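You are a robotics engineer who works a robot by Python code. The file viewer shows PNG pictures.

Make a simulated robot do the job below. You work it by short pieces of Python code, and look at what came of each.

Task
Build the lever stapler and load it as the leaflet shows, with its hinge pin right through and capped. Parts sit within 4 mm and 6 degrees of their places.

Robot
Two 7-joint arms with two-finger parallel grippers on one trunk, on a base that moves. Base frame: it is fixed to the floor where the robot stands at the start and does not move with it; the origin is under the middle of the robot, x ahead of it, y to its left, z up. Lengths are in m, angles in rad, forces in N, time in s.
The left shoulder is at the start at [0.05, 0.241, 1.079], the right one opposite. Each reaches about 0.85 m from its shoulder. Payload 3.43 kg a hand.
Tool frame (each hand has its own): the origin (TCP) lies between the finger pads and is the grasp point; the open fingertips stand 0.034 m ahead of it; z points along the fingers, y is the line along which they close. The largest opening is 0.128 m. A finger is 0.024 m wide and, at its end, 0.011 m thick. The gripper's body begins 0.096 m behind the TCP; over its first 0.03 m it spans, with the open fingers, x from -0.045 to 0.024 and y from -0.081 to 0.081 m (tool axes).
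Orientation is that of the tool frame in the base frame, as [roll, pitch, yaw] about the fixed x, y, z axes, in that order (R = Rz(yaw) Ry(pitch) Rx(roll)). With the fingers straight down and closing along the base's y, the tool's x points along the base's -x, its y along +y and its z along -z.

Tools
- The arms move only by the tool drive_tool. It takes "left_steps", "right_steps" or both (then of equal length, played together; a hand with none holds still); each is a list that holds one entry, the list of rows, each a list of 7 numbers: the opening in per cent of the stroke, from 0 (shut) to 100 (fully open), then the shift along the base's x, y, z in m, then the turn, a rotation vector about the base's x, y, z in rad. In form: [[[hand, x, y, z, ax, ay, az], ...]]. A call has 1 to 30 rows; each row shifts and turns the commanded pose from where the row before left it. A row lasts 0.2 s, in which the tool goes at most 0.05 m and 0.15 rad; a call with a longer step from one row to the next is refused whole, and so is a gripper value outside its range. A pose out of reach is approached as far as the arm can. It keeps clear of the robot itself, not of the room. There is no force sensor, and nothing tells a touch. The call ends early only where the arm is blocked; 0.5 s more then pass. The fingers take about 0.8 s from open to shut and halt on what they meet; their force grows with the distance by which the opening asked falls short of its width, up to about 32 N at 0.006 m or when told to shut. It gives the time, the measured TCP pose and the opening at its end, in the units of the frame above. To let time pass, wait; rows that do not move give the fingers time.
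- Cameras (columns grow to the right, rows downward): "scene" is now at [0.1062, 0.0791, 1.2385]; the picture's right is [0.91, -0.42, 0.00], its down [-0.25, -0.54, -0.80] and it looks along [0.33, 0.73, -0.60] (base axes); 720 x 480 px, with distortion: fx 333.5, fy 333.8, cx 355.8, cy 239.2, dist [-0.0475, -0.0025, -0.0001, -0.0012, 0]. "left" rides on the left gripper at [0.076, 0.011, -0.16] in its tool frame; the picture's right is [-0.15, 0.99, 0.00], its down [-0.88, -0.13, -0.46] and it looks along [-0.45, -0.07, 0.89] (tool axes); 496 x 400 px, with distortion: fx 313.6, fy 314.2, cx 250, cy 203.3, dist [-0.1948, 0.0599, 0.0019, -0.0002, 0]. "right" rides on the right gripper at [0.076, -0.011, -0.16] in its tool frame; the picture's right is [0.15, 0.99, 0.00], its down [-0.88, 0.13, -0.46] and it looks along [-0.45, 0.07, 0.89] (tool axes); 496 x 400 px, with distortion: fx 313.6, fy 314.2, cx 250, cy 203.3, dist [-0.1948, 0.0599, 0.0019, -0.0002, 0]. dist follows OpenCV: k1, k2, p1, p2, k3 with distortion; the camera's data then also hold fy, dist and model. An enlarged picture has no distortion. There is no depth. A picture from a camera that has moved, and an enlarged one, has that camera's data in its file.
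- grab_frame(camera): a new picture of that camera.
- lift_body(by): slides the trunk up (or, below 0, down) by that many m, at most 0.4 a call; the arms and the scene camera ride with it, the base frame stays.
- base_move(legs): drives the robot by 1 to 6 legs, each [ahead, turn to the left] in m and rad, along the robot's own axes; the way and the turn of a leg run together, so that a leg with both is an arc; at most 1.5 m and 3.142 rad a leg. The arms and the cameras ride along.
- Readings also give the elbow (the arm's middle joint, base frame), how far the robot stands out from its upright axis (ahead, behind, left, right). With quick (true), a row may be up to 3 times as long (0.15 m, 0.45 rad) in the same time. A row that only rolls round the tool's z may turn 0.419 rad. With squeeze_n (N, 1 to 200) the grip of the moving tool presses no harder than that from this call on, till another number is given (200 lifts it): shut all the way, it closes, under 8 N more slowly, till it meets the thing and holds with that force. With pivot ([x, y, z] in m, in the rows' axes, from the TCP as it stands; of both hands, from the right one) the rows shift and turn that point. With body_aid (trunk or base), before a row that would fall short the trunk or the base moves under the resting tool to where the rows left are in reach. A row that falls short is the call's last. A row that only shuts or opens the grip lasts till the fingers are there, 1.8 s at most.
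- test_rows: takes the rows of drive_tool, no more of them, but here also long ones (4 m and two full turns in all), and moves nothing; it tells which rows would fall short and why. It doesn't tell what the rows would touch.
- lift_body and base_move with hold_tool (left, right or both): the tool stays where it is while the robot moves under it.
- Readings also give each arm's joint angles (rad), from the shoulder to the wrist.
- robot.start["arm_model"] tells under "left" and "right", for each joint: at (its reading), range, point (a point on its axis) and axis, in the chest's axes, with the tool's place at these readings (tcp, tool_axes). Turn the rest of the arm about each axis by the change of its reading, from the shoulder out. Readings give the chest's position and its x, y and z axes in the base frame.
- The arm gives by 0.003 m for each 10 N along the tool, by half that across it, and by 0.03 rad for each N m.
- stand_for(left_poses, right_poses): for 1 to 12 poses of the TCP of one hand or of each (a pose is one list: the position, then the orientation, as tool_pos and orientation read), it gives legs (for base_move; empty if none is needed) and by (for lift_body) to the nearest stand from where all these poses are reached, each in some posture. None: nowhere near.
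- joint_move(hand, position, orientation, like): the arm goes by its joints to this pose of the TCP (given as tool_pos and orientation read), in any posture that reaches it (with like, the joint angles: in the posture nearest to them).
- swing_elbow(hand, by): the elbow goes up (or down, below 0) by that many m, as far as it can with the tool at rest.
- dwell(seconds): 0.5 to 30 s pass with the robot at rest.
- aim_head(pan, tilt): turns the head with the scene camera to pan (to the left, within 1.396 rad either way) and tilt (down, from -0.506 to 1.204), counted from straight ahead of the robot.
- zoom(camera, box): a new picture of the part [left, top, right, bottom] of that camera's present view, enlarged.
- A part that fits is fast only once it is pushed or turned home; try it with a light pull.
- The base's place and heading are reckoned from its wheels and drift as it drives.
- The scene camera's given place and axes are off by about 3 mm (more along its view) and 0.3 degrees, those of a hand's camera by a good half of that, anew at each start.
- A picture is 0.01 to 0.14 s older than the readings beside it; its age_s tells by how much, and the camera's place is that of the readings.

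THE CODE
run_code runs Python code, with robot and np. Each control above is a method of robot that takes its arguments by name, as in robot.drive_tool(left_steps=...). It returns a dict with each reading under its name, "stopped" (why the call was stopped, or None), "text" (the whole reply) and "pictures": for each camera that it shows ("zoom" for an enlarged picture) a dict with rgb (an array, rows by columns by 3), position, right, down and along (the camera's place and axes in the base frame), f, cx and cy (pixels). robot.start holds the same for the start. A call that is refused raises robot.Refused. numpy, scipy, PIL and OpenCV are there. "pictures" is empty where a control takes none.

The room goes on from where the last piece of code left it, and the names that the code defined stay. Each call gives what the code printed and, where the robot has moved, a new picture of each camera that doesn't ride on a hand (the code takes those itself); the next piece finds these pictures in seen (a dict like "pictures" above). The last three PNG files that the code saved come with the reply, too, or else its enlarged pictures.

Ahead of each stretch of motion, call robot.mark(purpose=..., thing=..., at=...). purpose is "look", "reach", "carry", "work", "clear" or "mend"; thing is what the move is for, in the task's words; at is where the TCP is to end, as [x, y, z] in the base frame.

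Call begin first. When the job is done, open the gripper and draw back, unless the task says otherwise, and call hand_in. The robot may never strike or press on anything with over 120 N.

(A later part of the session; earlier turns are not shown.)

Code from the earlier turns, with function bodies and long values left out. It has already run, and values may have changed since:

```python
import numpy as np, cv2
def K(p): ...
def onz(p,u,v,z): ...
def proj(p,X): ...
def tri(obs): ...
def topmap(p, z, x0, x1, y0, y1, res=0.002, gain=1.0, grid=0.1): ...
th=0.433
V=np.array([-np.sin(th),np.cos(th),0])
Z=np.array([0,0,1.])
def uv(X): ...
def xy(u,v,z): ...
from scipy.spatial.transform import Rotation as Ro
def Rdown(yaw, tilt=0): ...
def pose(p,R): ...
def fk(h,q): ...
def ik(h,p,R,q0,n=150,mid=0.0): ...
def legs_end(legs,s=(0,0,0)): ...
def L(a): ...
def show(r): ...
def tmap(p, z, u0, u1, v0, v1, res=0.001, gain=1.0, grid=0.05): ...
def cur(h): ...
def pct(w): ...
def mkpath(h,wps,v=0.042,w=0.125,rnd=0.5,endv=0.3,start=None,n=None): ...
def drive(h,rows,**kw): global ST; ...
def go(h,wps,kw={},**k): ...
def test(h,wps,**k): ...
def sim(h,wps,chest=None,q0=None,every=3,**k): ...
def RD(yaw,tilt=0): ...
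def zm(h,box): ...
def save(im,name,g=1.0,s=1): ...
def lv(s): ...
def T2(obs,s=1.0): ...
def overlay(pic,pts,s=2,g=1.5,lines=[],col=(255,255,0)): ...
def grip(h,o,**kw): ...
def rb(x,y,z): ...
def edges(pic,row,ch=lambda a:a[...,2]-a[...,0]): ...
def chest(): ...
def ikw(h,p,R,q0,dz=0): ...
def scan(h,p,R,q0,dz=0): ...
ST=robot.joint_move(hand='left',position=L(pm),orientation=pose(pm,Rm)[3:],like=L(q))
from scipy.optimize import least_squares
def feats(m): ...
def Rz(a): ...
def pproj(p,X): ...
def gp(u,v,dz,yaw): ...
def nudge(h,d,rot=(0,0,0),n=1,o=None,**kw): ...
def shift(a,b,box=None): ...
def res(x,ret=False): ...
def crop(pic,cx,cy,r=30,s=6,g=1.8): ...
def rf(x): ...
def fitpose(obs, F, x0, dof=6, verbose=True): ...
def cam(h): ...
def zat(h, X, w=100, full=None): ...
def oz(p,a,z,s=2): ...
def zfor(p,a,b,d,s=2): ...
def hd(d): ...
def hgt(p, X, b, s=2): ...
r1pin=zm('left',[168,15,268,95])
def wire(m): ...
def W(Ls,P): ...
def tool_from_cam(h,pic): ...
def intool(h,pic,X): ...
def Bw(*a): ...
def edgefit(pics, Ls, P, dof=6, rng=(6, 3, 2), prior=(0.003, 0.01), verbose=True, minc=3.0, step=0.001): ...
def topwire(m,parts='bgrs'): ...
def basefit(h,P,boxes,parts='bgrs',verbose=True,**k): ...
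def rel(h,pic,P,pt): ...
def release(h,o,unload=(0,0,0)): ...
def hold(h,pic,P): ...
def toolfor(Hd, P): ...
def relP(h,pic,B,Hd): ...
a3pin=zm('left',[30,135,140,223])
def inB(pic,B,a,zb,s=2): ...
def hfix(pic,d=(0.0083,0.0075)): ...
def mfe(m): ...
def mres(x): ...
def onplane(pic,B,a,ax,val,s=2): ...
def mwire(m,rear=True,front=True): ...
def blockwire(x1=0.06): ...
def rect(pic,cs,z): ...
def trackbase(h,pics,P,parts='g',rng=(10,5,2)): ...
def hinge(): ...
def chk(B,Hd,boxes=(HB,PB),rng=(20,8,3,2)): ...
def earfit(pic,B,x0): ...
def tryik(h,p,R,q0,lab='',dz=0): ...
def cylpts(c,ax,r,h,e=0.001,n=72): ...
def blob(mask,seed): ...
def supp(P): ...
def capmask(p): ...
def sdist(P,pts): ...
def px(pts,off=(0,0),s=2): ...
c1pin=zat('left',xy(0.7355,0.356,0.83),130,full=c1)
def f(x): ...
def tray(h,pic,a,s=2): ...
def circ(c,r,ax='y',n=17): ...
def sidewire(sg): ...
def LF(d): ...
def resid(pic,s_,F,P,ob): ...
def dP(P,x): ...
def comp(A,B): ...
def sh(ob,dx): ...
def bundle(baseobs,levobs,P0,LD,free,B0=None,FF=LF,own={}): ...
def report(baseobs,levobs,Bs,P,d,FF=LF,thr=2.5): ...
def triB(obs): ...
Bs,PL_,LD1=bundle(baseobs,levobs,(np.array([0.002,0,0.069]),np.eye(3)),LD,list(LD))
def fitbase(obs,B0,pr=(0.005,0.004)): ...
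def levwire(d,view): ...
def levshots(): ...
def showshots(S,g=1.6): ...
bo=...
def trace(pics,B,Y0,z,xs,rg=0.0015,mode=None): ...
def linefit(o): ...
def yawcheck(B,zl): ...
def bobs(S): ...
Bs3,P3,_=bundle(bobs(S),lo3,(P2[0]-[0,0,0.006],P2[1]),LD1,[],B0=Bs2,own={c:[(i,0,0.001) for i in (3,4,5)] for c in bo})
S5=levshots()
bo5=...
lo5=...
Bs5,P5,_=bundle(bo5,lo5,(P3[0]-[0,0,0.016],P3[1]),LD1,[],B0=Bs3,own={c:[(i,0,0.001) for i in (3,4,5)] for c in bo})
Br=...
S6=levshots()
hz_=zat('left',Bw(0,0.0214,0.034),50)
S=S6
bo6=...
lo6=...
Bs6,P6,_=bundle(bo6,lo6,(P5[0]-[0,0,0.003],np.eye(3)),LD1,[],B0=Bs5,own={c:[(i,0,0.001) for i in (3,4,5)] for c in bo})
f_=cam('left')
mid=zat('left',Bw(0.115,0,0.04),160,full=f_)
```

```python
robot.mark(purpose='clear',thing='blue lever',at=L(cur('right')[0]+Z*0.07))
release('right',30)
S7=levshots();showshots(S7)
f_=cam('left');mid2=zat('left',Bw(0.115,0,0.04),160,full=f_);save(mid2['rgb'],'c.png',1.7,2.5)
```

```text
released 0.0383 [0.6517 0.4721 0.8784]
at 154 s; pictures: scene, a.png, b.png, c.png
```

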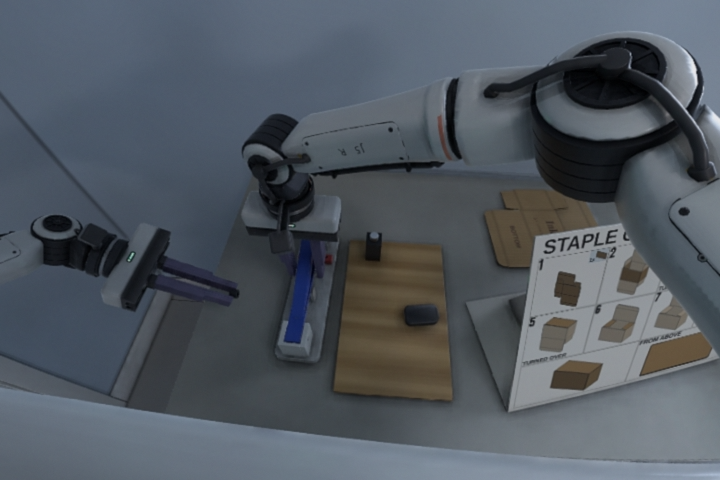

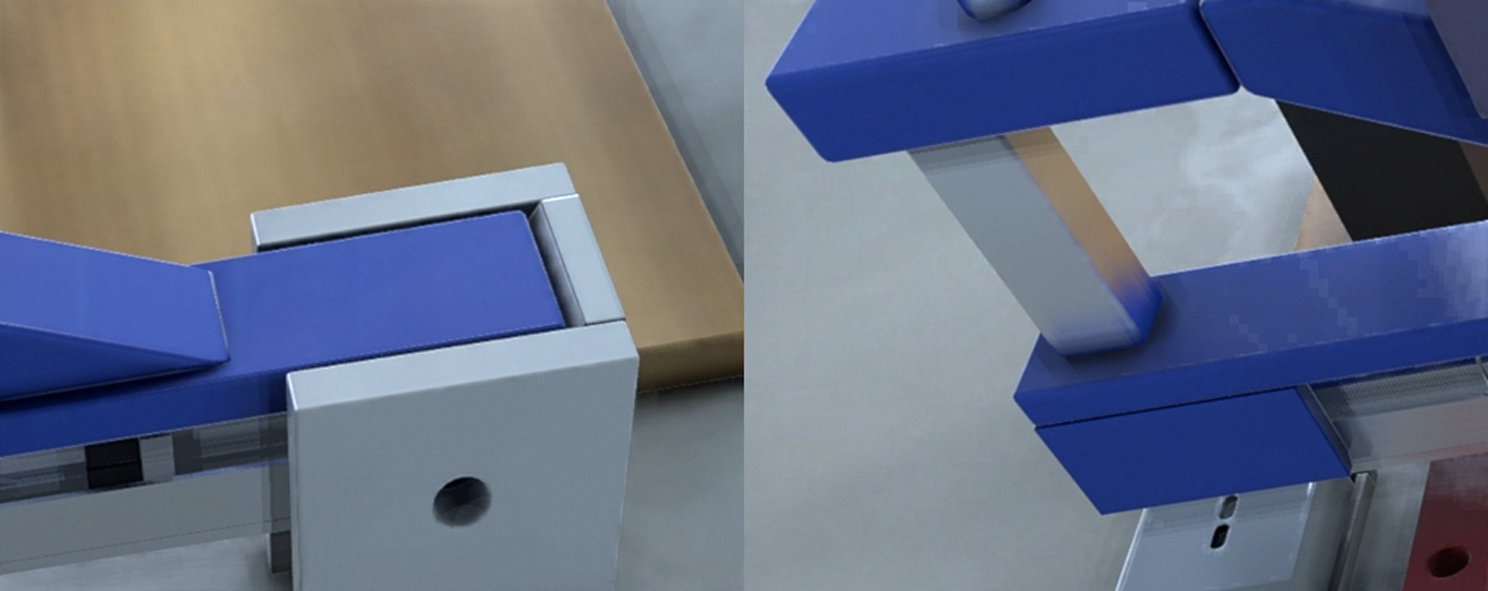

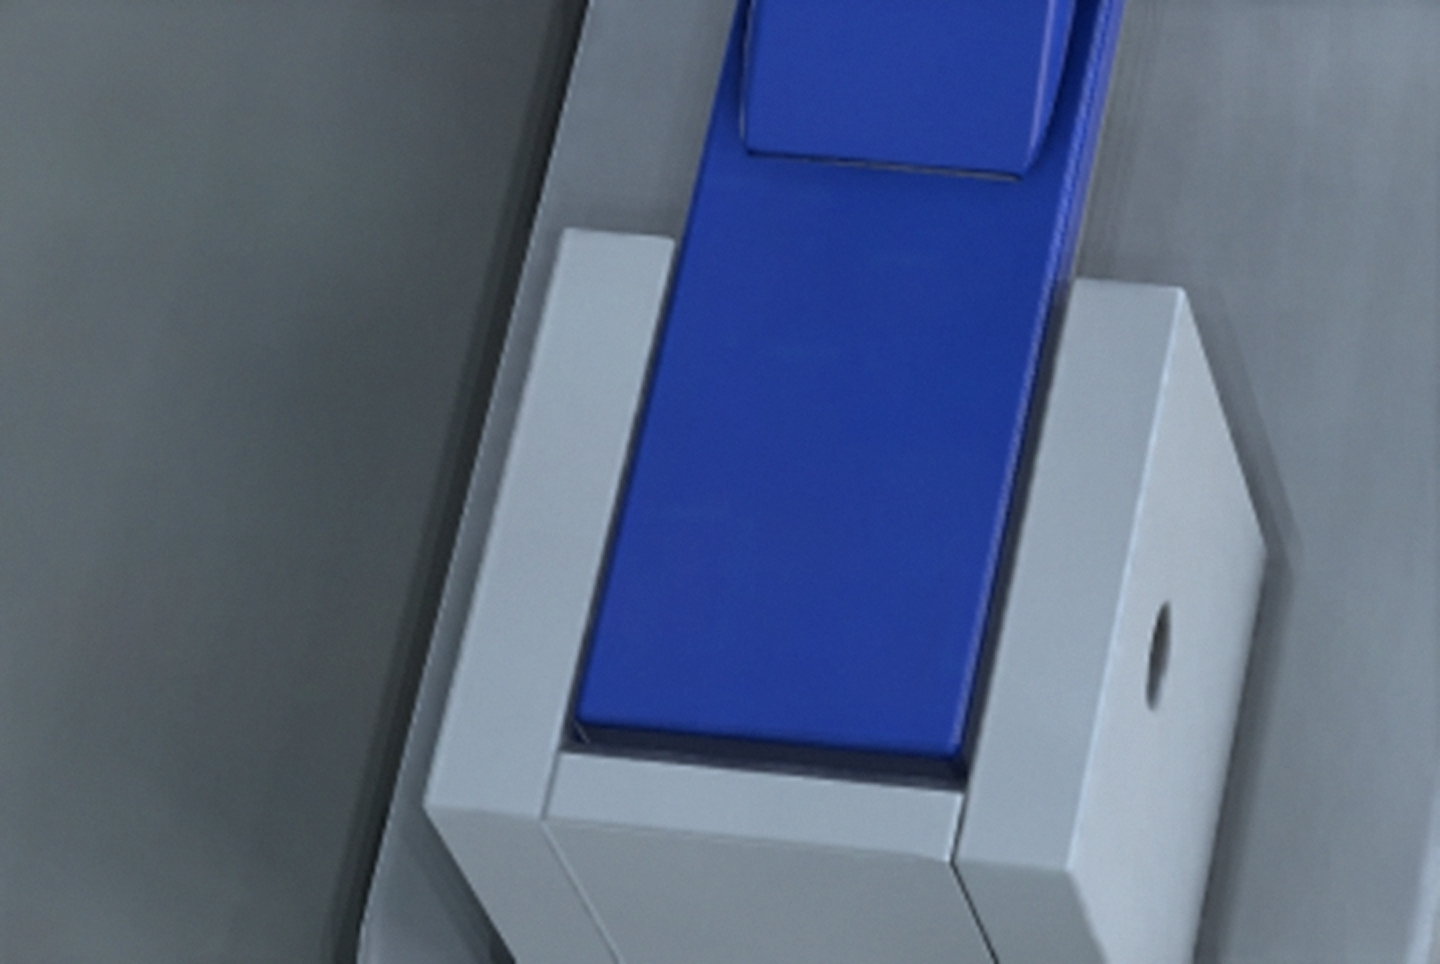

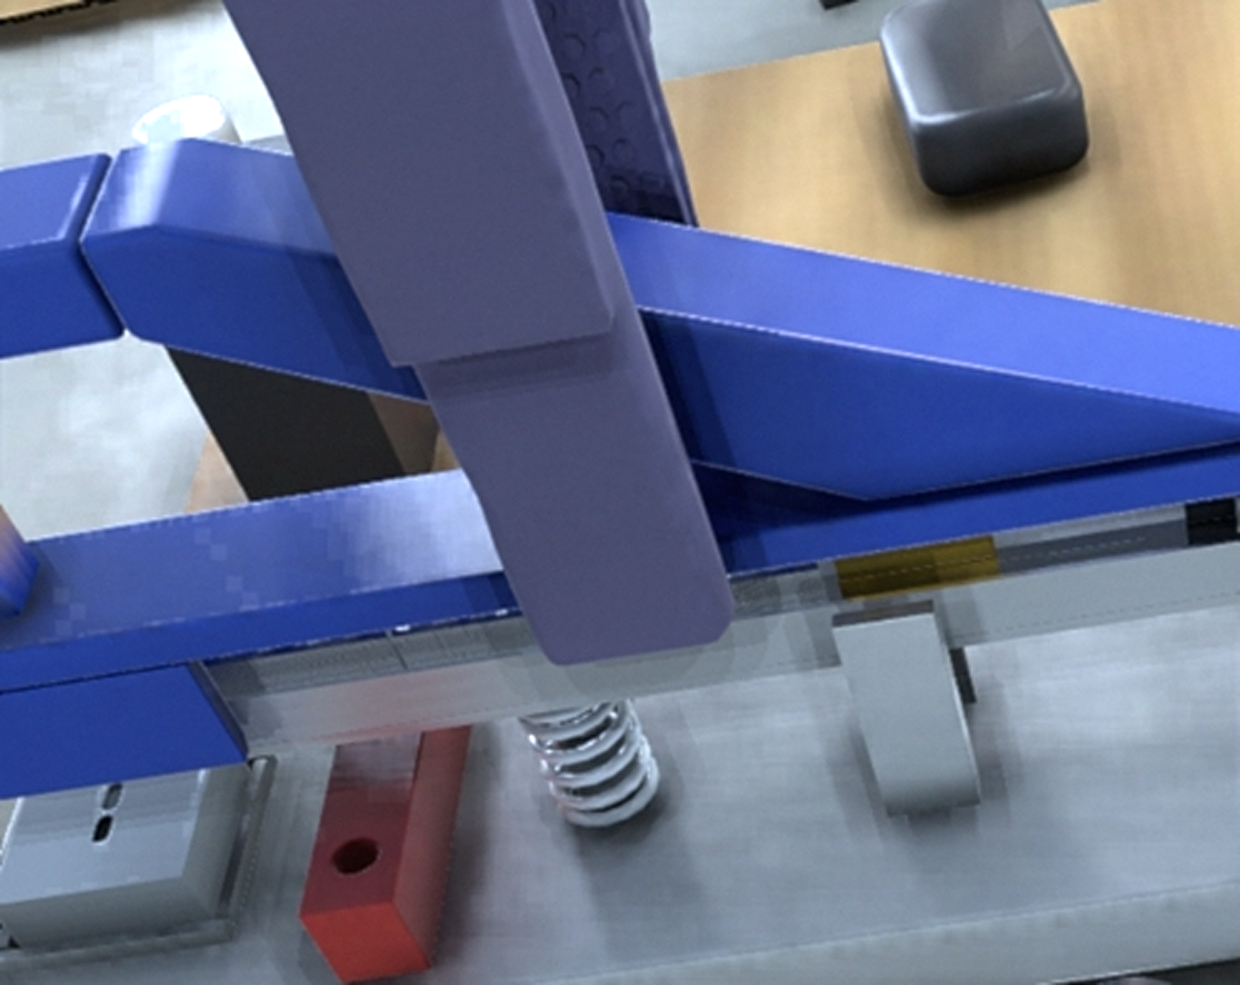

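```python
LQ=[xy(0.4636,0.1256,0.782),xy(0.607,0.166,1.049),xy(0.69,-0.24,1.045)];LQ.append(LQ[0]+LQ[2]-LQ[1])
tt=np.linspace(0,1,60);LP=np.array([LQ[0]+a*(LQ[1]-LQ[0])+b*(LQ[3]-LQ[0]) for a in tt for b in tt])
from scipy.spatial import cKDTree
LT=cKDTree(LP)
def handpts(p,R,h):
    sy=-0.011 if h=='right' else 0.011
    P=[(x,y,z) for x in (-0.047,0.027) for y in (-0.085,0,0.085) for z in (-0.096,-0.135)]+[(0.076+a,sy+b,-0.16+c) for a in (-0.02,0.025) for b in (-0.02,0.02) for c in (-0.04,0.005)]
    return np.array(P)@R.T+p
def clearance(h,q,p,R):
    c,A=chest();pts=fk(h,q)[2]@A.T+c;seg=lambda a,b:a+np.linspace(0,1,12)[:,None]*(b-a)
    return min(LT.query(seg(pts[3],pts[5]))[0].min()-0.045,LT.query(seg(pts[2],pts[3]))[0].min()-0.06,LT.query(seg(pts[5],p-R[:,2]*0.12))[0].min()-0.045),LT.query(handpts(p,R,h))[0].min(),handpts(p,R,h)[:,2].min()
def simc(h,wps,q0=None,every=3,pr=True,**k):
    rows,Pk,Rk=mkpath(h,wps,**k);c,A=chest();q=np.array(ST[h+'_joint angles'] if q0 is None else q0);m=np.array([9.,9,9]);em=0
    for i in range(1,len(Pk)):
        q,e=ik(h,A.T@(Pk[i]-c),A.T@Rk[i].as_matrix(),q);cl=clearance(h,q,Pk[i],Rk[i].as_matrix());m=np.minimum(m,cl);em=max(em,e);pts=fk(h,q)[2]@A.T+c
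        if pr and(i%every==0 or i==len(Pk)-1): print(i,'tcp',np.round(uv(Pk[i]),2),'elb',np.round(uv(pts[3]),2),'wr',np.round(uv(pts[5]),2),np.round(q,2),np.round(cl,3),'e%.3f'%e)
    print(' rows',len(rows),'min clear',np.round(m,3),'emax %.4f'%em,'q',np.round(q,2),'elb',np.round(uv(pts[3]),2));return q
PIN=xy(0.7345,0.3565,0.8505)
def Rins(al,rho): return Ro.from_rotvec(-V*rho).as_matrix()@RD(-np.pi/2-0.008,-(np.pi/2-al))
p0,R0=cur('right')
for al in (0.6,0.75):
  for psi in (0.0,):
    Rp=RD(psi,al);pp=PIN-Rp@[0.005,0,0.030]
    print('al',al,'psi',psi);q=simc('right',[(p0+Z*0.055,R0),(pp-Rp[:,2]*0.03+Z*0.015,Rp),(pp,Rp)],pr=False)
    for rho in (0.2,0.45,0.7):
        Ri=Rins(al,rho);pi_=Bw(0,-0.0214-0.066,0.0338)-Ri@[0.005,0,0.030]
        print('  rho',rho,uv(Ri[:,2]),end='');q2=simc('right',[(pp+Z*0.07,Rp),(pi_+Z*0.02,Ri),(pi_,Ri),(pi_+V*0.06,Ri)],q0=q,start=(pp,Rp),pr=False)
```

```text
al 0.6 psi 0.0
 rows 9 min clear [0.121 0.116 0.942] emax 0.0001 q [ 1.92 -0.17 -2.43  1.7  -2.05  0.83 -0.98] elb [0.56 0.17 1.3 ]
  rho 0.2 [ 0.1186  0.8253 -0.5521] rows 21 min clear [0.014 0.059 0.843] emax 0.0000 q [ 0.95  0.63 -1.76  2.02 -2.5   0.35  0.01] elb [ 0.48 -0.06  1.06]
  rho 0.45 [ 0.2515  0.8253 -0.5056] rows 20 min clear [0.035 0.056 0.821] emax 0.0000 q [ 0.67  0.66 -1.57  2.07 -2.83  0.44 -0.09] elb [ 0.43 -0.07  1.02]
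  rho 0.7 [ 0.3688  0.8253 -0.4276] rows 20 min clear [0.048 0.055 0.799] emax 0.0001 q [ 0.2   0.6  -1.16  2.07 -2.83  0.46 -0.68] elb [ 0.33 -0.05  0.96]
al 0.75 psi 0.0
 rows 10 min clear [0.124 0.115 0.92 ] emax 0.0001 q [ 1.92 -0.26 -2.5   1.76 -2.25  0.93 -0.7 ] elb [0.55 0.19 1.3 ]
  rho 0.2 [ 0.1412  0.7317 -0.6669] rows 21 min clear [0.038 0.071 0.862] emax 0.0000 q [ 1.15  0.54 -1.91  2.08 -2.63  0.53  0.33] elb [ 0.51 -0.04  1.1 ]
  rho 0.45 [ 0.3018  0.7317 -0.6112] rows 20 min clear [0.063 0.068 0.838] emax 0.0000 q [ 0.6   0.59 -1.46  2.14 -2.83  0.75 -0.14] elb [ 0.42 -0.05  1.  ]
  rho 0.7 [ 0.4436  0.7317 -0.5176] rows 20 min clear [0.072 0.065 0.814] emax 0.0001 q [-0.21  0.28 -0.77  2.15 -2.83  0.8  -1.15] elb [0.22 0.03 0.92]
at 154 s; pictures: none, as the robot has not moved
```

```python
for al in (0.8,0.9):
  for psi in (0.0,0.25):
    Rp=RD(psi,al);pp=PIN-Rp@[0.005,0,0.030]
    print('al',al,'psi',psi);q=simc('right',[(p0+Z*0.055,R0),(pp-Rp[:,2]*0.03+Z*0.015,Rp),(pp,Rp)],pr=False)
    for rho in (0.1,0.25):
        Ri=Rins(al,rho);pi_=Bw(0,-0.0214-0.066,0.0338)-Ri@[0.005,0,0.030]
        print('  rho',rho,end='');q2=simc('right',[(pp+Z*0.07,Rp),(pi_+Z*0.02,Ri),(pi_,Ri),(pi_+V*0.06,Ri)],q0=q,start=(pp,Rp),pr=False)
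print(np.round([uv(x) for x in fk('right',np.array(ST['right_joint angles']))[2]@chest()[1].T+chest()[0]],3))
```

```text
al 0.8 psi 0.0
 rows 11 min clear [0.124 0.114 0.911] emax 0.0001 q [ 1.91 -0.29 -2.52  1.77 -2.3   0.98 -0.63] elb [0.55 0.2  1.3 ]
  rho 0.1 rows 22 min clear [0.032 0.078 0.878] emax 0.0000 q [ 1.27  0.48 -1.97  2.04 -2.42  0.5   0.32] elb [ 0.53 -0.02  1.12]
  rho 0.25 rows 21 min clear [0.047 0.076 0.864] emax 0.0000 q [ 1.19  0.5  -1.94  2.11 -2.72  0.62  0.42] elb [ 0.52 -0.03  1.1 ]
al 0.8 psi 0.25
 rows 11 min clear [0.079 0.089 0.911] emax 0.0001 q [ 1.85 -0.08 -2.49  1.87 -2.61  0.93 -0.78] elb [0.57 0.14 1.29]
  rho 0.1 rows 23 min clear [0.032 0.064 0.878] emax 0.0000 q [ 1.23  0.5  -1.92  2.04 -2.39  0.53  0.26] elb [ 0.53 -0.03  1.11]
  rho 0.25 rows 22 min clear [0.048 0.062 0.864] emax 0.0000 q [ 1.13  0.52 -1.88  2.11 -2.68  0.64  0.34] elb [ 0.51 -0.03  1.09]
al 0.9 psi 0.0
 rows 11 min clear [0.122 0.113 0.89 ] emax 0.0001 q [ 1.85 -0.31 -2.54  1.79 -2.4   1.12 -0.54] elb [0.55 0.21 1.28]
  rho 0.1 rows 22 min clear [0.039 0.09  0.89 ] emax 0.0000 q [ 1.35  0.41 -1.99  2.05 -2.36  0.61  0.38] elb [ 0.55 -0.    1.14]
  rho 0.25 rows 21 min clear [0.053 0.087 0.876] emax 0.0000 q [ 1.28  0.41 -1.98  2.12 -2.65  0.74  0.49] elb [ 0.54 -0.    1.12]
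al 0.9 psi 0.25
 rows 12 min clear [0.075 0.088 0.89 ] emax 0.0001 q [ 1.82 -0.11 -2.54  1.89 -2.74  1.05 -0.65] elb [0.57 0.15 1.27]
  rho 0.1 rows 23 min clear [0.039 0.071 0.89 ] emax 0.0000 q [ 1.31  0.42 -1.96  2.05 -2.34  0.63  0.34] elb [ 0.54 -0.01  1.14]
  rho 0.25 rows 22 min clear [0.053 0.069 0.876] emax 0.0000 q [ 1.23  0.43 -1.94  2.12 -2.63  0.76  0.43] elb [ 0.54 -0.01  1.11]
[[0.266 0.17  1.216]
 [0.266 0.105 1.216]
 [0.355 0.132 1.224]
 [0.558 0.211 1.23 ]
 [0.6   0.292 1.197]
 [0.65  0.472 1.113]
 [0.65  0.472 1.058]]
at 154 s; pictures: none, as the robot has not moved
```

```python
f_=cam('left');pegz=zat('left',Bw(0.205,0,0.09),100,full=f_);save(pegz['rgb'],'a.png',1.6,2)
print([onplane(S7[1],Bs6['left'],(a[0]-744,a[1]),1,0.011,1.5) for a in [(765,82),(830,162),(1240,90)]])
ALp=0.8;Rp=RD(0.0,ALp);pin_in=np.array([0.007,0,0.0315]);pp=PIN-Rp@pin_in
p0,R0=cur('right')
wps=[(p0+Z*0.065,R0,30,0.035),(xy(0.668,0.405,0.945),RD(0,0.35),29),(pp-Rp[:,2]*0.025+Z*0.012,Rp,28)]
simc('right',wps,rnd=0.35,every=1);test('right',wps,rnd=0.35)
```

```text
[array([223.8 ,  11.  ,  97.24]), array([223.53,  11.  ,  86.01]), array([166.11,  11.  ,  86.34])]
1 tcp [0.65 0.47 0.9 ] elb [0.56 0.21 1.24] wr [0.65 0.47 1.13] [ 1.69 -0.28 -2.04  1.12 -1.23  1.18 -1.83] [0.144 0.222 0.994] e0.000
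2 tcp [0.65 0.47 0.93] elb [0.56 0.2  1.26] wr [0.65 0.47 1.17] [ 1.75 -0.26 -2.    1.15 -1.2   1.22 -1.83] [0.161 0.222 1.026] e0.000
3 tcp [0.66 0.46 0.94] elb [0.56 0.19 1.28] wr [0.64 0.46 1.18] [ 1.83 -0.21 -2.01  1.29 -1.25  1.17 -1.75] [0.181 0.207 1.037] e0.000
4 tcp [0.66 0.43 0.94] elb [0.56 0.17 1.31] wr [0.61 0.43 1.18] [ 1.91 -0.16 -2.07  1.46 -1.36  1.07 -1.61] [0.19  0.184 1.033] e0.000
5 tcp [0.67 0.41 0.94] elb [0.55 0.16 1.33] wr [0.59 0.41 1.17] [ 1.98 -0.13 -2.14  1.62 -1.49  0.98 -1.45] [0.19  0.161 1.027] e0.000
6 tcp [0.67 0.4  0.94] elb [0.55 0.16 1.34] wr [0.57 0.4  1.15] [ 2.03 -0.14 -2.22  1.72 -1.67  0.92 -1.26] [0.183 0.145 1.013] e0.000
7 tcp [0.68 0.38 0.93] elb [0.54 0.17 1.34] wr [0.56 0.38 1.13] [ 2.05 -0.18 -2.3   1.8  -1.86  0.9  -1.04] [0.171 0.134 0.994] e0.000
8 tcp [0.69 0.37 0.92] elb [0.54 0.18 1.34] wr [0.54 0.37 1.1 ] [ 2.04 -0.22 -2.38  1.85 -2.07  0.94 -0.82] [0.158 0.124 0.974] e0.000
9 tcp [0.7  0.36 0.91] elb [0.54 0.19 1.33] wr [0.53 0.36 1.08] [ 2.01 -0.24 -2.42  1.87 -2.2   1.   -0.69] [0.147 0.114 0.952] e0.000
10 tcp [0.7  0.36 0.91] elb [0.54 0.19 1.32] wr [0.53 0.36 1.07] [ 1.99 -0.25 -2.45  1.88 -2.26  1.03 -0.64] [0.142 0.11  0.942] e0.000
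 rows 10 min clear [0.142 0.11  0.942] emax 0.0001 q [ 1.99 -0.25 -2.45  1.88 -2.26  1.03 -0.64] elb [0.54 0.19 1.32]
10 every row is in reach
at 154 s; pictures: scene, a.png
```

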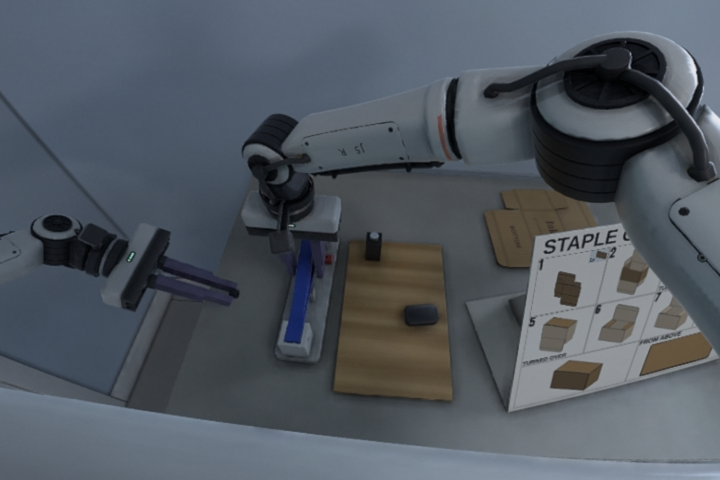

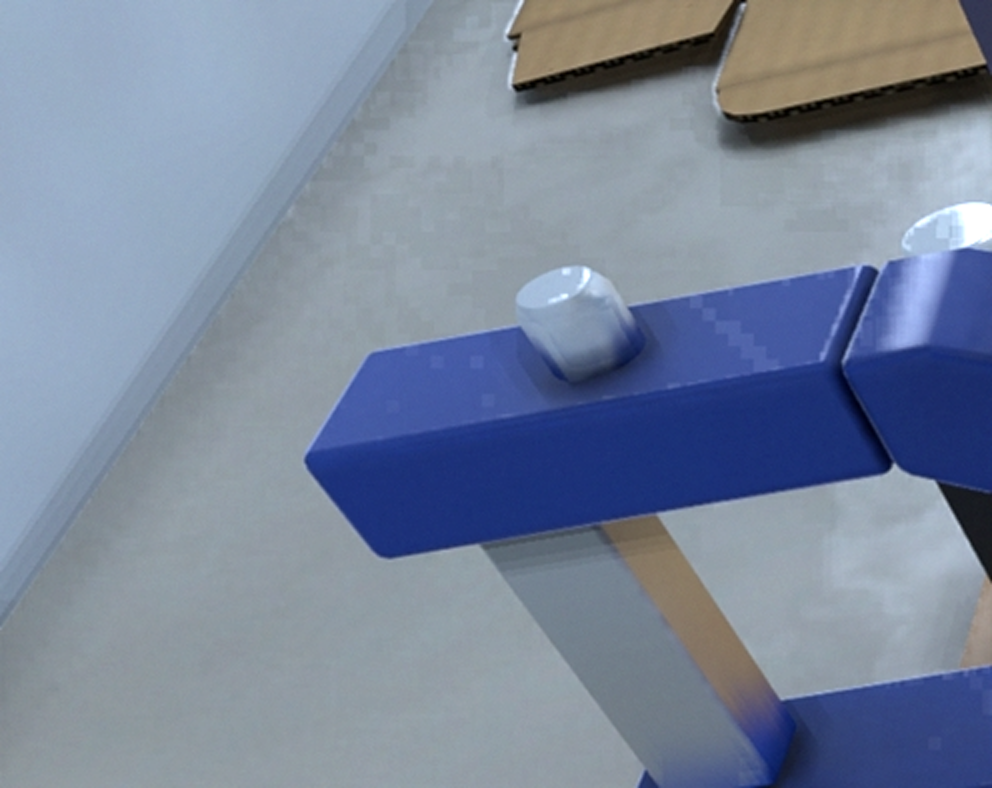

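```python
wps[0]=(p0+Z*0.072,R0,30,0.035);wps[1]=(xy(0.668,0.405,0.95),RD(0,0.35),29)
robot.mark(purpose='reach',thing='hinge pin',at=L(pp))
go('right',wps,rnd=0.3)
n1=cam('right');n1z=zat('right',PIN,90,full=n1);f_=cam('left');n1l=zat('left',Bw(0.1,0,0.05),330,full=f_)
save(np.hstack([n1['rgb'][:394],n1z['rgb'][:394]]),'a.png',1.5,1.5);save(n1l['rgb'],'b.png',1.6,2)
```

```text
right rows 10 err mm [ 1.7  0.2 -0.6] rot [-0.003 -0.003 -0.002] at [0.7005 0.3567 0.9063] open 0.0363 q [1.838, -0.11, -2.314, 1.873, -2.337, 1.196, -0.805] elb [0.5678 0.1503 1.2854]
at 156 s; pictures: scene, a.png, b.png
```

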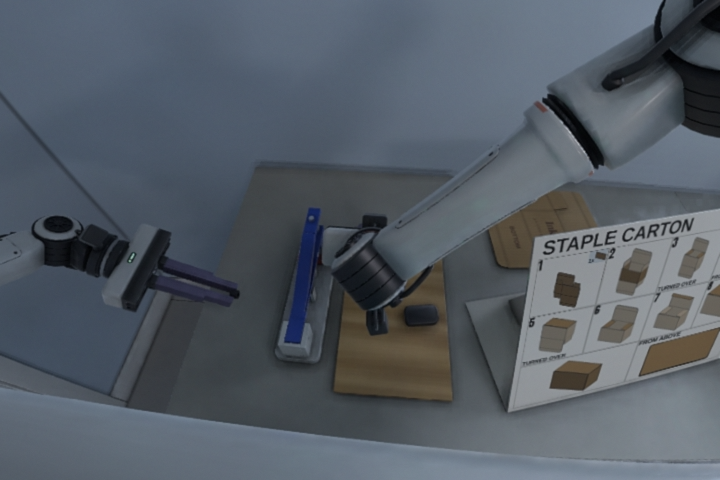

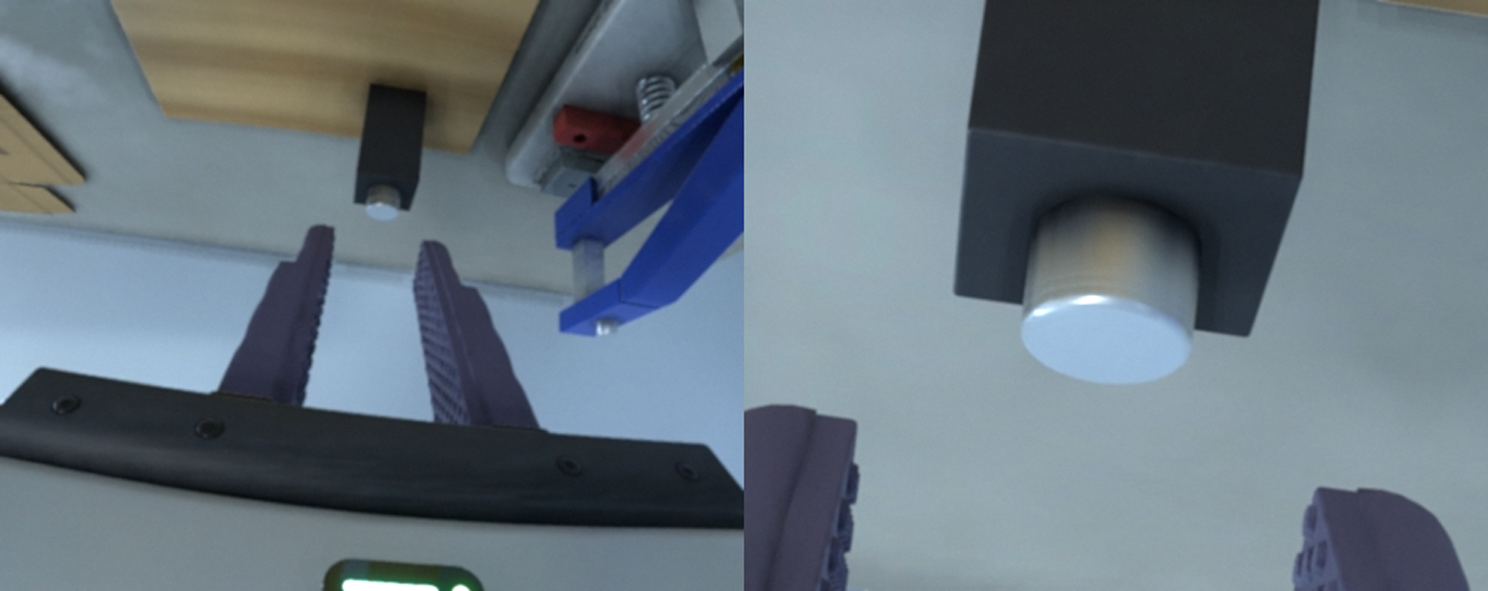

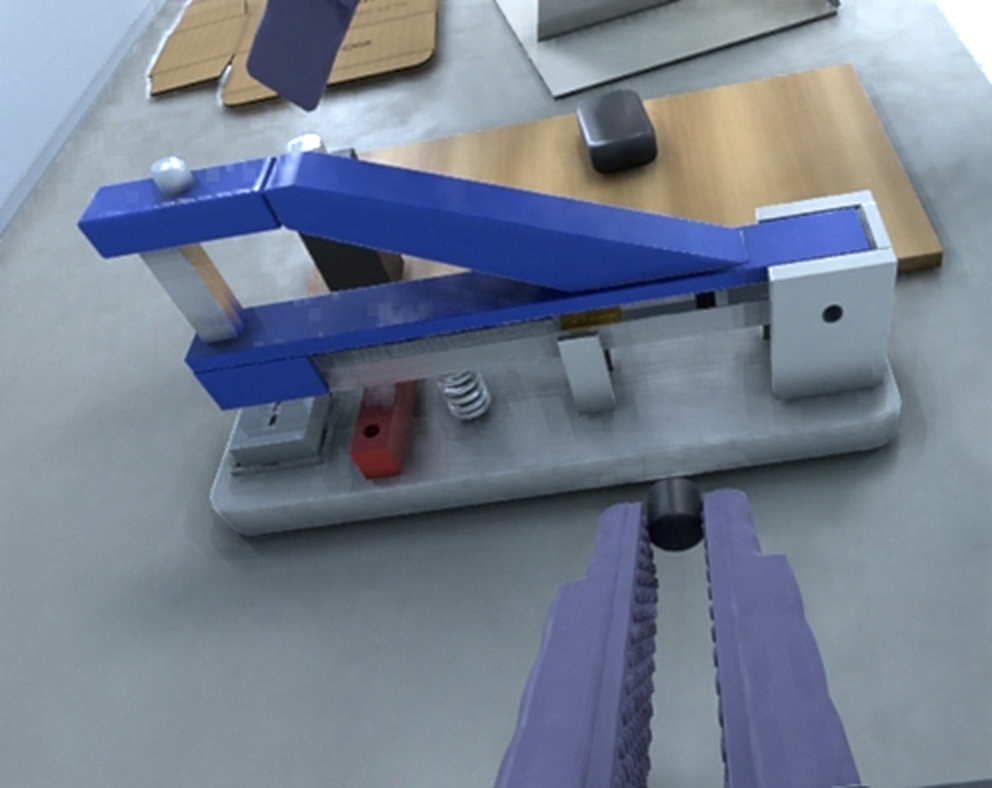

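```python
n1b=zat('right',PIN-Z*0.028,120,full=n1);save(n1b['rgb'],'a.png',1.8,2)
def HF(s_,h): 
    a=s_/2;return dict(NR=(-a,-a,h),NL=(-a,a,h),FL=(a,a,h),FR=(a,-a,h),BR=(-a,-a,0),BL=(-a,a,0),BFL=(a,a,0))
# size of holder and head from the left hand's stored pictures
hobs=[(r1pin,1,dict(FL=(179,45),FR=(383,151),NR=(301,361),NL=(105,268)),[(171,208),(230,142),(298,213),(235,278)]),
      (a3pin,1,dict(NR=(61,224),NL=(244,194),FL=(320,361),FR=(150,386),BR=(249,106),BL=(392,84),BFL=(446,223)),px([(315,455),(620,693),(905,430),(640,198),(490,272),(820,555),(360,575)],(80,800),4)),
      (c1pin,1.5,dict(NR=(251,390),NL=(523,267),FL=(557,408),FR=(311,511),BR=(120,111)),px([(410,510),(517,440),(372,490),(342,425),(430,359),(470,497),(490,395)],s=1.5))]
def f(x):
    out=[];F=HF(x[0],x[1]);R=Rz(th+x[2])
    for k,(p,s_,ob,sil) in enumerate(hobs):
        t=xy(0.735,0.356,0.79)+x[7+3*k:10+3*k]
        out+=resid(p,s_,F,(t,R),ob)+list(sdist(pproj(p,cylpts(t+xy(x[5],x[6],x[1]),Z,x[3],x[4]).reshape(-1,3)),sil))+list(x[7+3*k:10+3*k]/0.0015)
    return np.array(out)
s=least_squares(f,[0.03,0.055,0,0.008,0.011,0,0]+[0]*9,x_scale=0.001,loss='soft_l1');print(np.round(s.x*1000,2),np.abs(s.fun).max());HX=s.x
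```

```text
[29.4  55.38 10.61  7.88 11.78 -0.03  0.12  0.21 -0.33  1.36  0.22  1.91 -0.82  0.74  2.03  0.06] 2.2628169516934804
at 156 s; pictures: a.png
```

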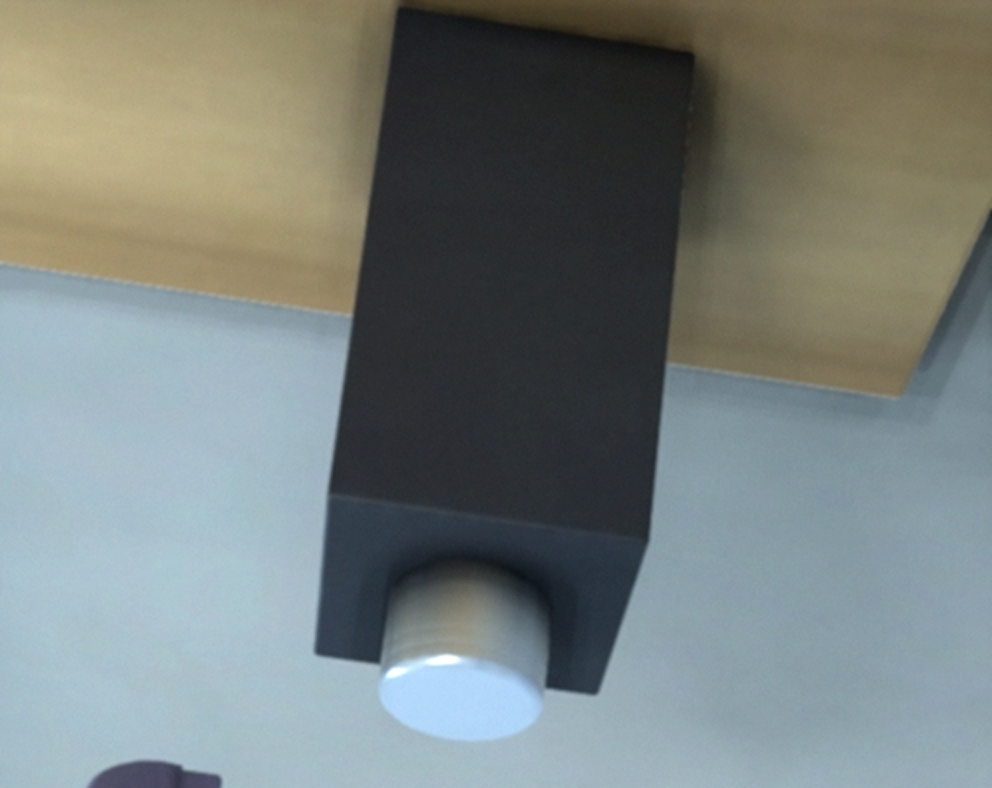

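```python
F=HF(HX[0],HX[1])
hobs2=[(n1b,2,dict(NR=(329,494),NL=(650,540),FL=(599,694),FR=(315,655),BR=(397,7),BL=(695,53)),px([(379,690),(470,741),(545,700),(550,620),(384,625)])),
       (n1z,1.5,sh(dict(NR=(968,128),NL=(1303,176),FL=(1250,337),FR=(953,294)),744),px([(1020,325),(1115,384),(1193,345),(1198,260),(1027,260)],(-744,0),1.5))]
def f(x):
    out=[];t=xy(0.735,0.356,0.79)+x[:3];R=Rz(th+HX[2]+x[3])
    for p,s_,ob,sil in hobs2: out+=resid(p,s_,F,(t,R),ob)+list(sdist(pproj(p,cylpts(t+xy(x[4],x[5],HX[1]),Z,HX[3],HX[4]).reshape(-1,3)),sil))
    return np.r_[out,x[:3]/0.004,x[3]/0.005,x[4:]/0.0004]
s=least_squares(f,np.zeros(6),x_scale=0.001,loss='soft_l1');print(np.round(s.x*1000,2),np.abs(s.fun).max())
HT=xy(0.735,0.356,0.79)+s.x[:3]+xy(s.x[4],s.x[5],HX[1]);print('head underside',uv(HT),'tool by cam',uv(tool_from_cam('right',n1z)[0]),uv(cur('right')[0]))
PIN=HT+Z*0.006;print('in tool',intool('right',n1z,PIN))
for a in [(857,422),(1317,488)]:
    o,d=tray('right',n1z,(a[0]-744,a[1]),1.5);print(np.round(o+d*(0.0337-o[2])/d[2],4))
```

```text
[-1.78 -0.38 -0.86  0.19 -0.64 -0.19] 1.6030833842137993
head underside [0.7326 0.3562 0.8445] tool by cam [0.7014 0.3555 0.907 ] [0.7005 0.3567 0.9063]
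in tool [0.01891028 0.0010744  0.06165583]
[ 0.0123 -0.0195  0.0337]
[0.0123 0.0192 0.0337]
at 156 s; pictures: none, as the robot has not moved
```

```python
p,R=cur('right');pin_in=np.array([0.0092,-0.0001,0.0311]);d=R@(intool('right',n1z,PIN)-pin_in);print(uv(d))
go('right',[(p+d,R,28,0.02)])
n2=cam('right');n2z=zat('right',PIN,90,full=n2);n2b=zat('right',PIN-Z*0.028,140,full=n2);n2l=zat('left',PIN,70)
save(n2z['rgb'],'a.png',1.8,2);save(n2b['rgb'],'b.png',1.8,2);save(n2l['rgb'],'c.png',1.6,1.5)
```

```text
[ 0.0152  0.0011 -0.0282]
right rows 3 err mm [-0.5 -1.7  0.3] rot [0.001 0.004 0.001] at [0.7153 0.356  0.8784] open 0.0363 q [1.737, -0.089, -2.323, 1.78, -2.402, 1.182, -0.852] elb [0.5724 0.1435 1.2539]
at 158 s; pictures: scene, a.png, b.png, c.png
```

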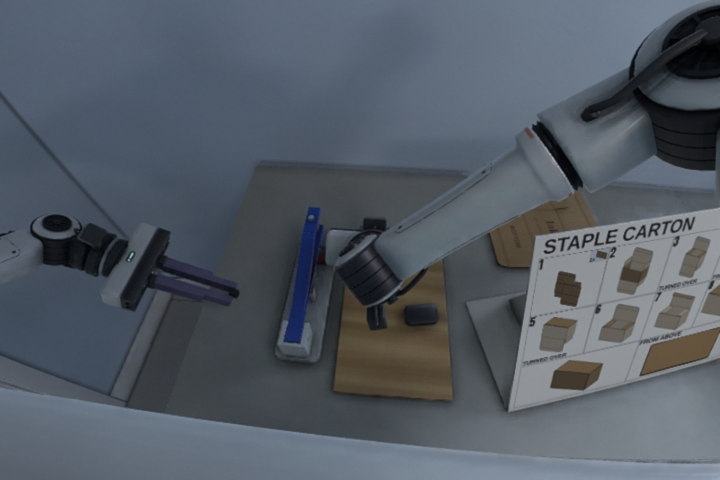

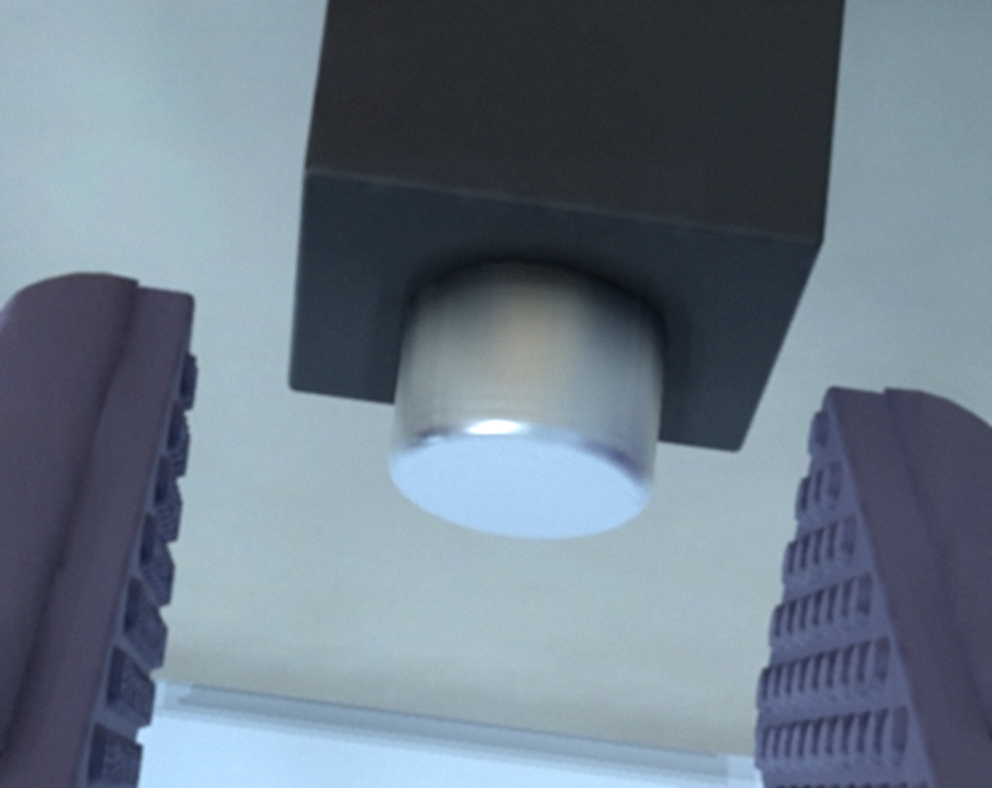

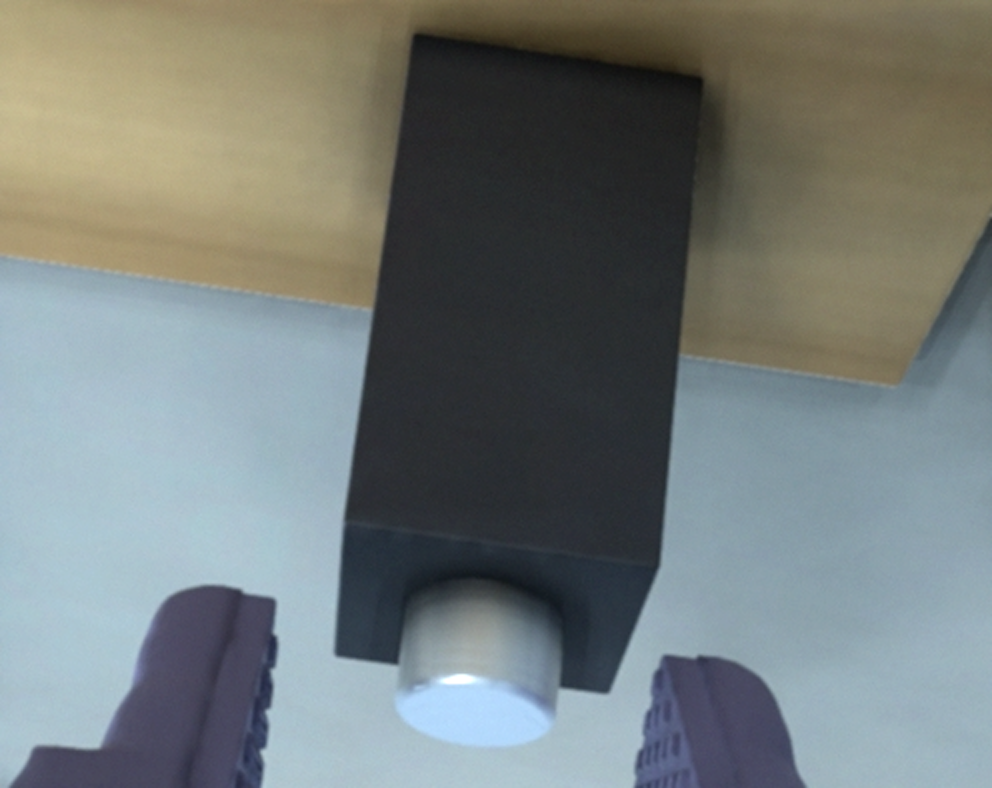

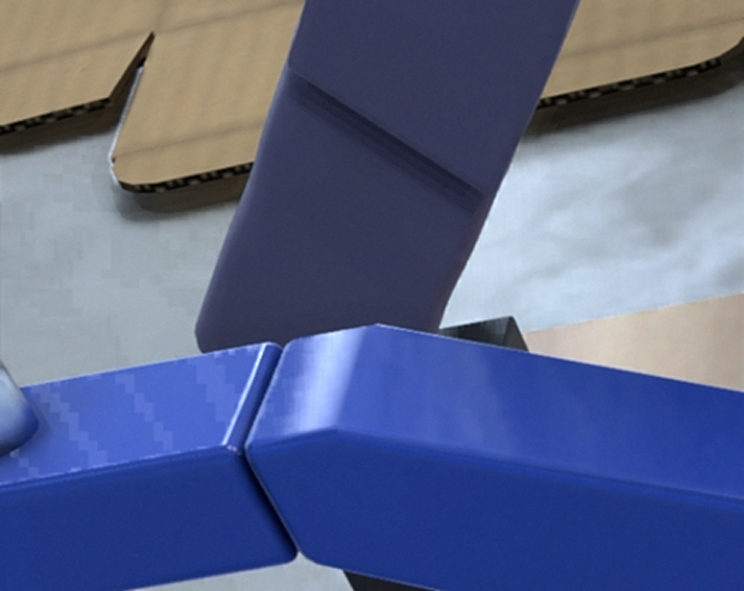

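```python
hobs2=[(n2b,2,dict(NR=(344,521),NL=(660,566),FL=(609,693),FR=(334,656),BR=(414,34),BL=(703,77)),px([(395,700),(480,746),(556,712),(562,640),(401,640)])),
       (n2z,2,dict(NR=(306,170),NL=(824,242),FL=(740,452),FR=(288,387)),px([(389,465),(535,539),(654,490),(663,360),(399,360)]))]
s=least_squares(f,np.zeros(6),x_scale=0.001,loss='soft_l1');print(np.round(s.x*1000,2),np.abs(s.fun).max())
HT=xy(0.735,0.356,0.79)+s.x[:3]+xy(s.x[4],s.x[5],HX[1]);print('head underside',uv(HT),'tool by cam',uv(tool_from_cam('right',n2z)[0]),uv(cur('right')[0]))
PIN=HT+Z*0.006;print('in tool',intool('right',n2z,PIN))
```

```text
[-2.58  1.06 -0.71  0.43 -0.71 -0.13] 1.7773338386917563
head underside [0.7324 0.3579 0.8447] tool by cam [0.7171 0.357  0.8788] [0.7153 0.356  0.8784]
in tool [0.00952811 0.00100751 0.03062199]
at 158 s; pictures: none, as the robot has not moved
```

```python
drive('right',[[22.0]+L(xy(0,0.001,0))+[0,0,0],[0.0,0,0,0,0,0,0]]);print(ST['right_opening'],uv(ST['right_tool_pos']),ST['right_orientation'])
n3=cam('right');n3z=zat('right',PIN,90,full=n3);n3b=zat('right',PIN-Z*0.028,140,full=n3)
save(n3z['rgb'],'a.png',1.8,2);save(n3b['rgb'],'b.png',1.8,2)
```

```text
0.0142 [0.7158 0.3569 0.879 ] [-3.138, 0.799, -2.707]
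at 159 s; pictures: scene, a.png, b.png
```

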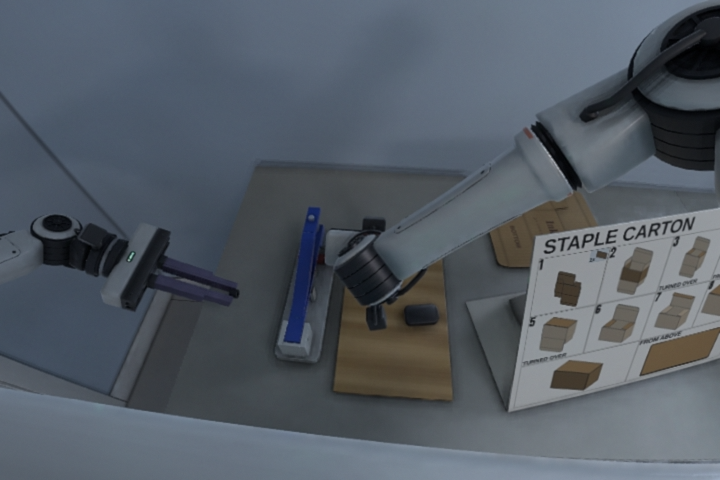

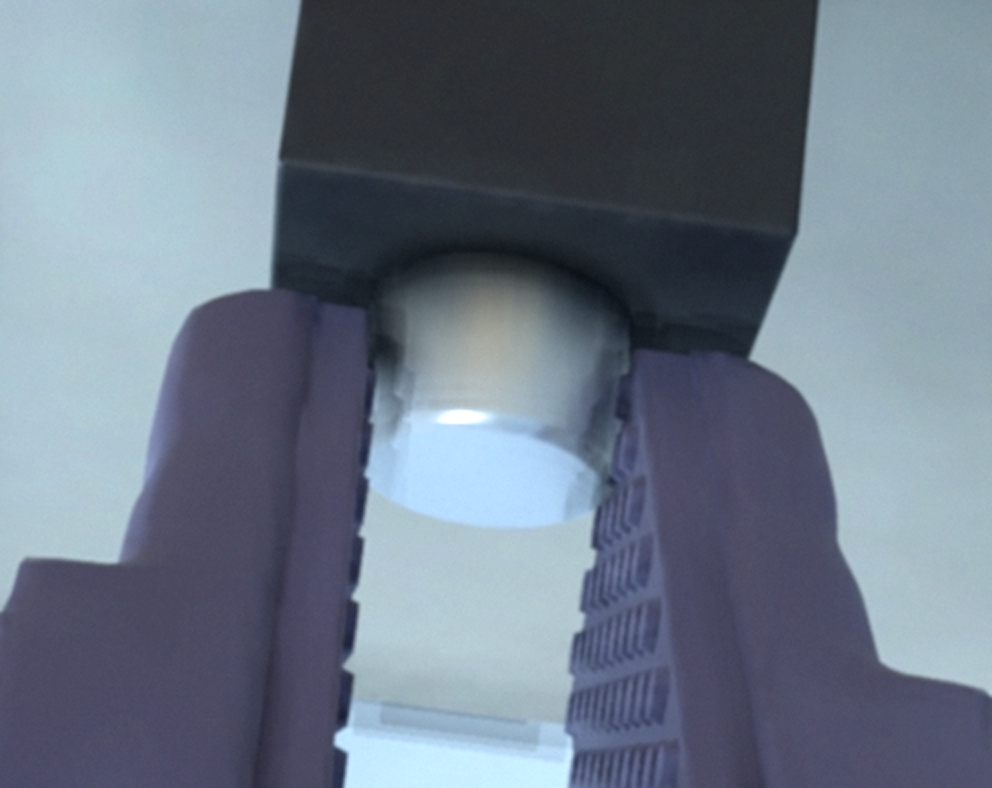

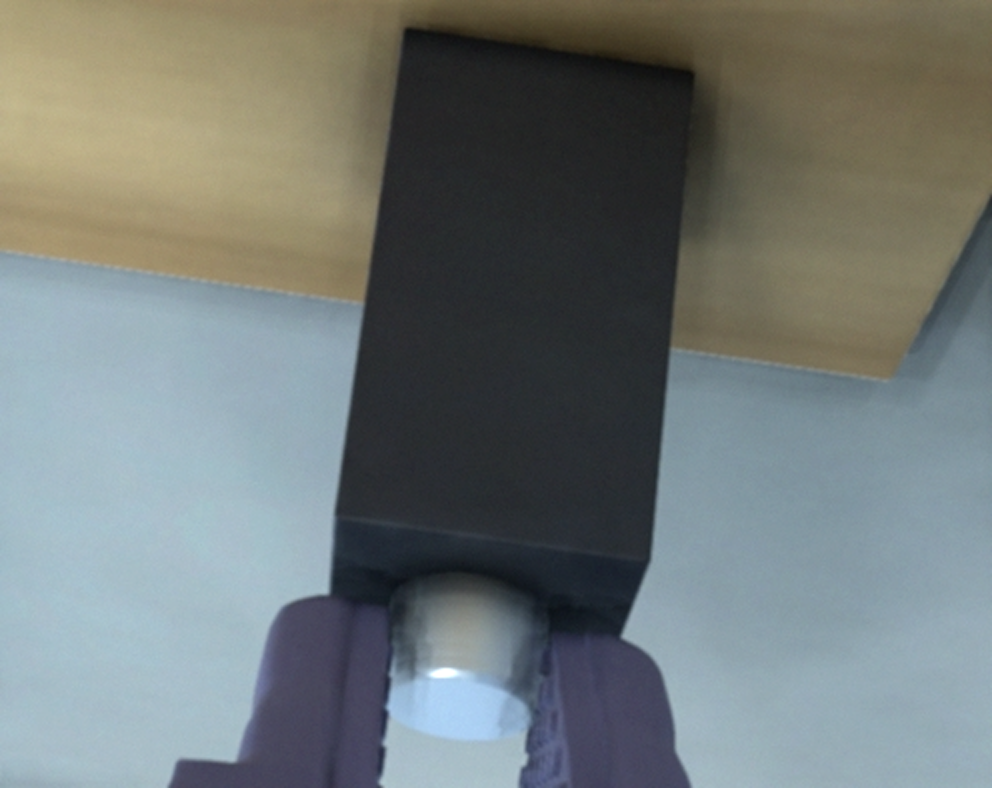

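```python
hobs2=[(n3b,2,dict(NR=(335,516),NL=(651,561),BR=(405,28),BL=(694,71)),px([(460,740),(465,572)])),(n3z,2,dict(NR=(280,160),NL=(797,235)),px([(505,528),(490,251),(400,506),(585,512)]))]
s=least_squares(f,np.zeros(6),x_scale=0.001,loss='soft_l1');print(np.round(s.x*1000,2),np.abs(s.fun).max())
HT=xy(0.735,0.356,0.79)+s.x[:3]+xy(s.x[4],s.x[5],HX[1]);pinH0=(intool('right',n3z,HT),tool_from_cam('right',n3z)[1].T@-Z);print(pinH0)
Ri=Rins(ALp,0.2);pi_=Bw(0,-0.0214-0.062,0.0338)-Ri@pinH0[0]
robot.mark(purpose='carry',thing='hinge pin',at=L(pi_))
p,R=cur('right');go('right',[(p+Z*0.066,R,0,0.02)])
n4=cam('right');p,R=cur('right');Xm=p+R@(pinH0[0]+pinH0[1]*0.022)
n4z=zat('right',Xm,150,full=n4);n4l=zat('left',Xm,100)
save(n4z['rgb'],'a.png',1.6,2);save(n4l['rgb'],'b.png',1.6,2)
```

```text
[-1.51  2.07 -1.78 -0.18 -0.57 -0.9 ] 2.239634999990937
(array([ 0.01332894, -0.0005704 ,  0.03549674]), array([0.71764138, 0.00270256, 0.69636257]))
right rows 5 err mm [-0.3 -0.9  0.5] rot [0. 0. 0.] at [0.7155 0.356  0.9455] open 0.0142 q [1.89, -0.033, -2.22, 1.878, -2.265, 1.201, -0.937] elb [0.5635 0.1289 1.2999]
at 160 s; pictures: scene, a.png, b.png
```

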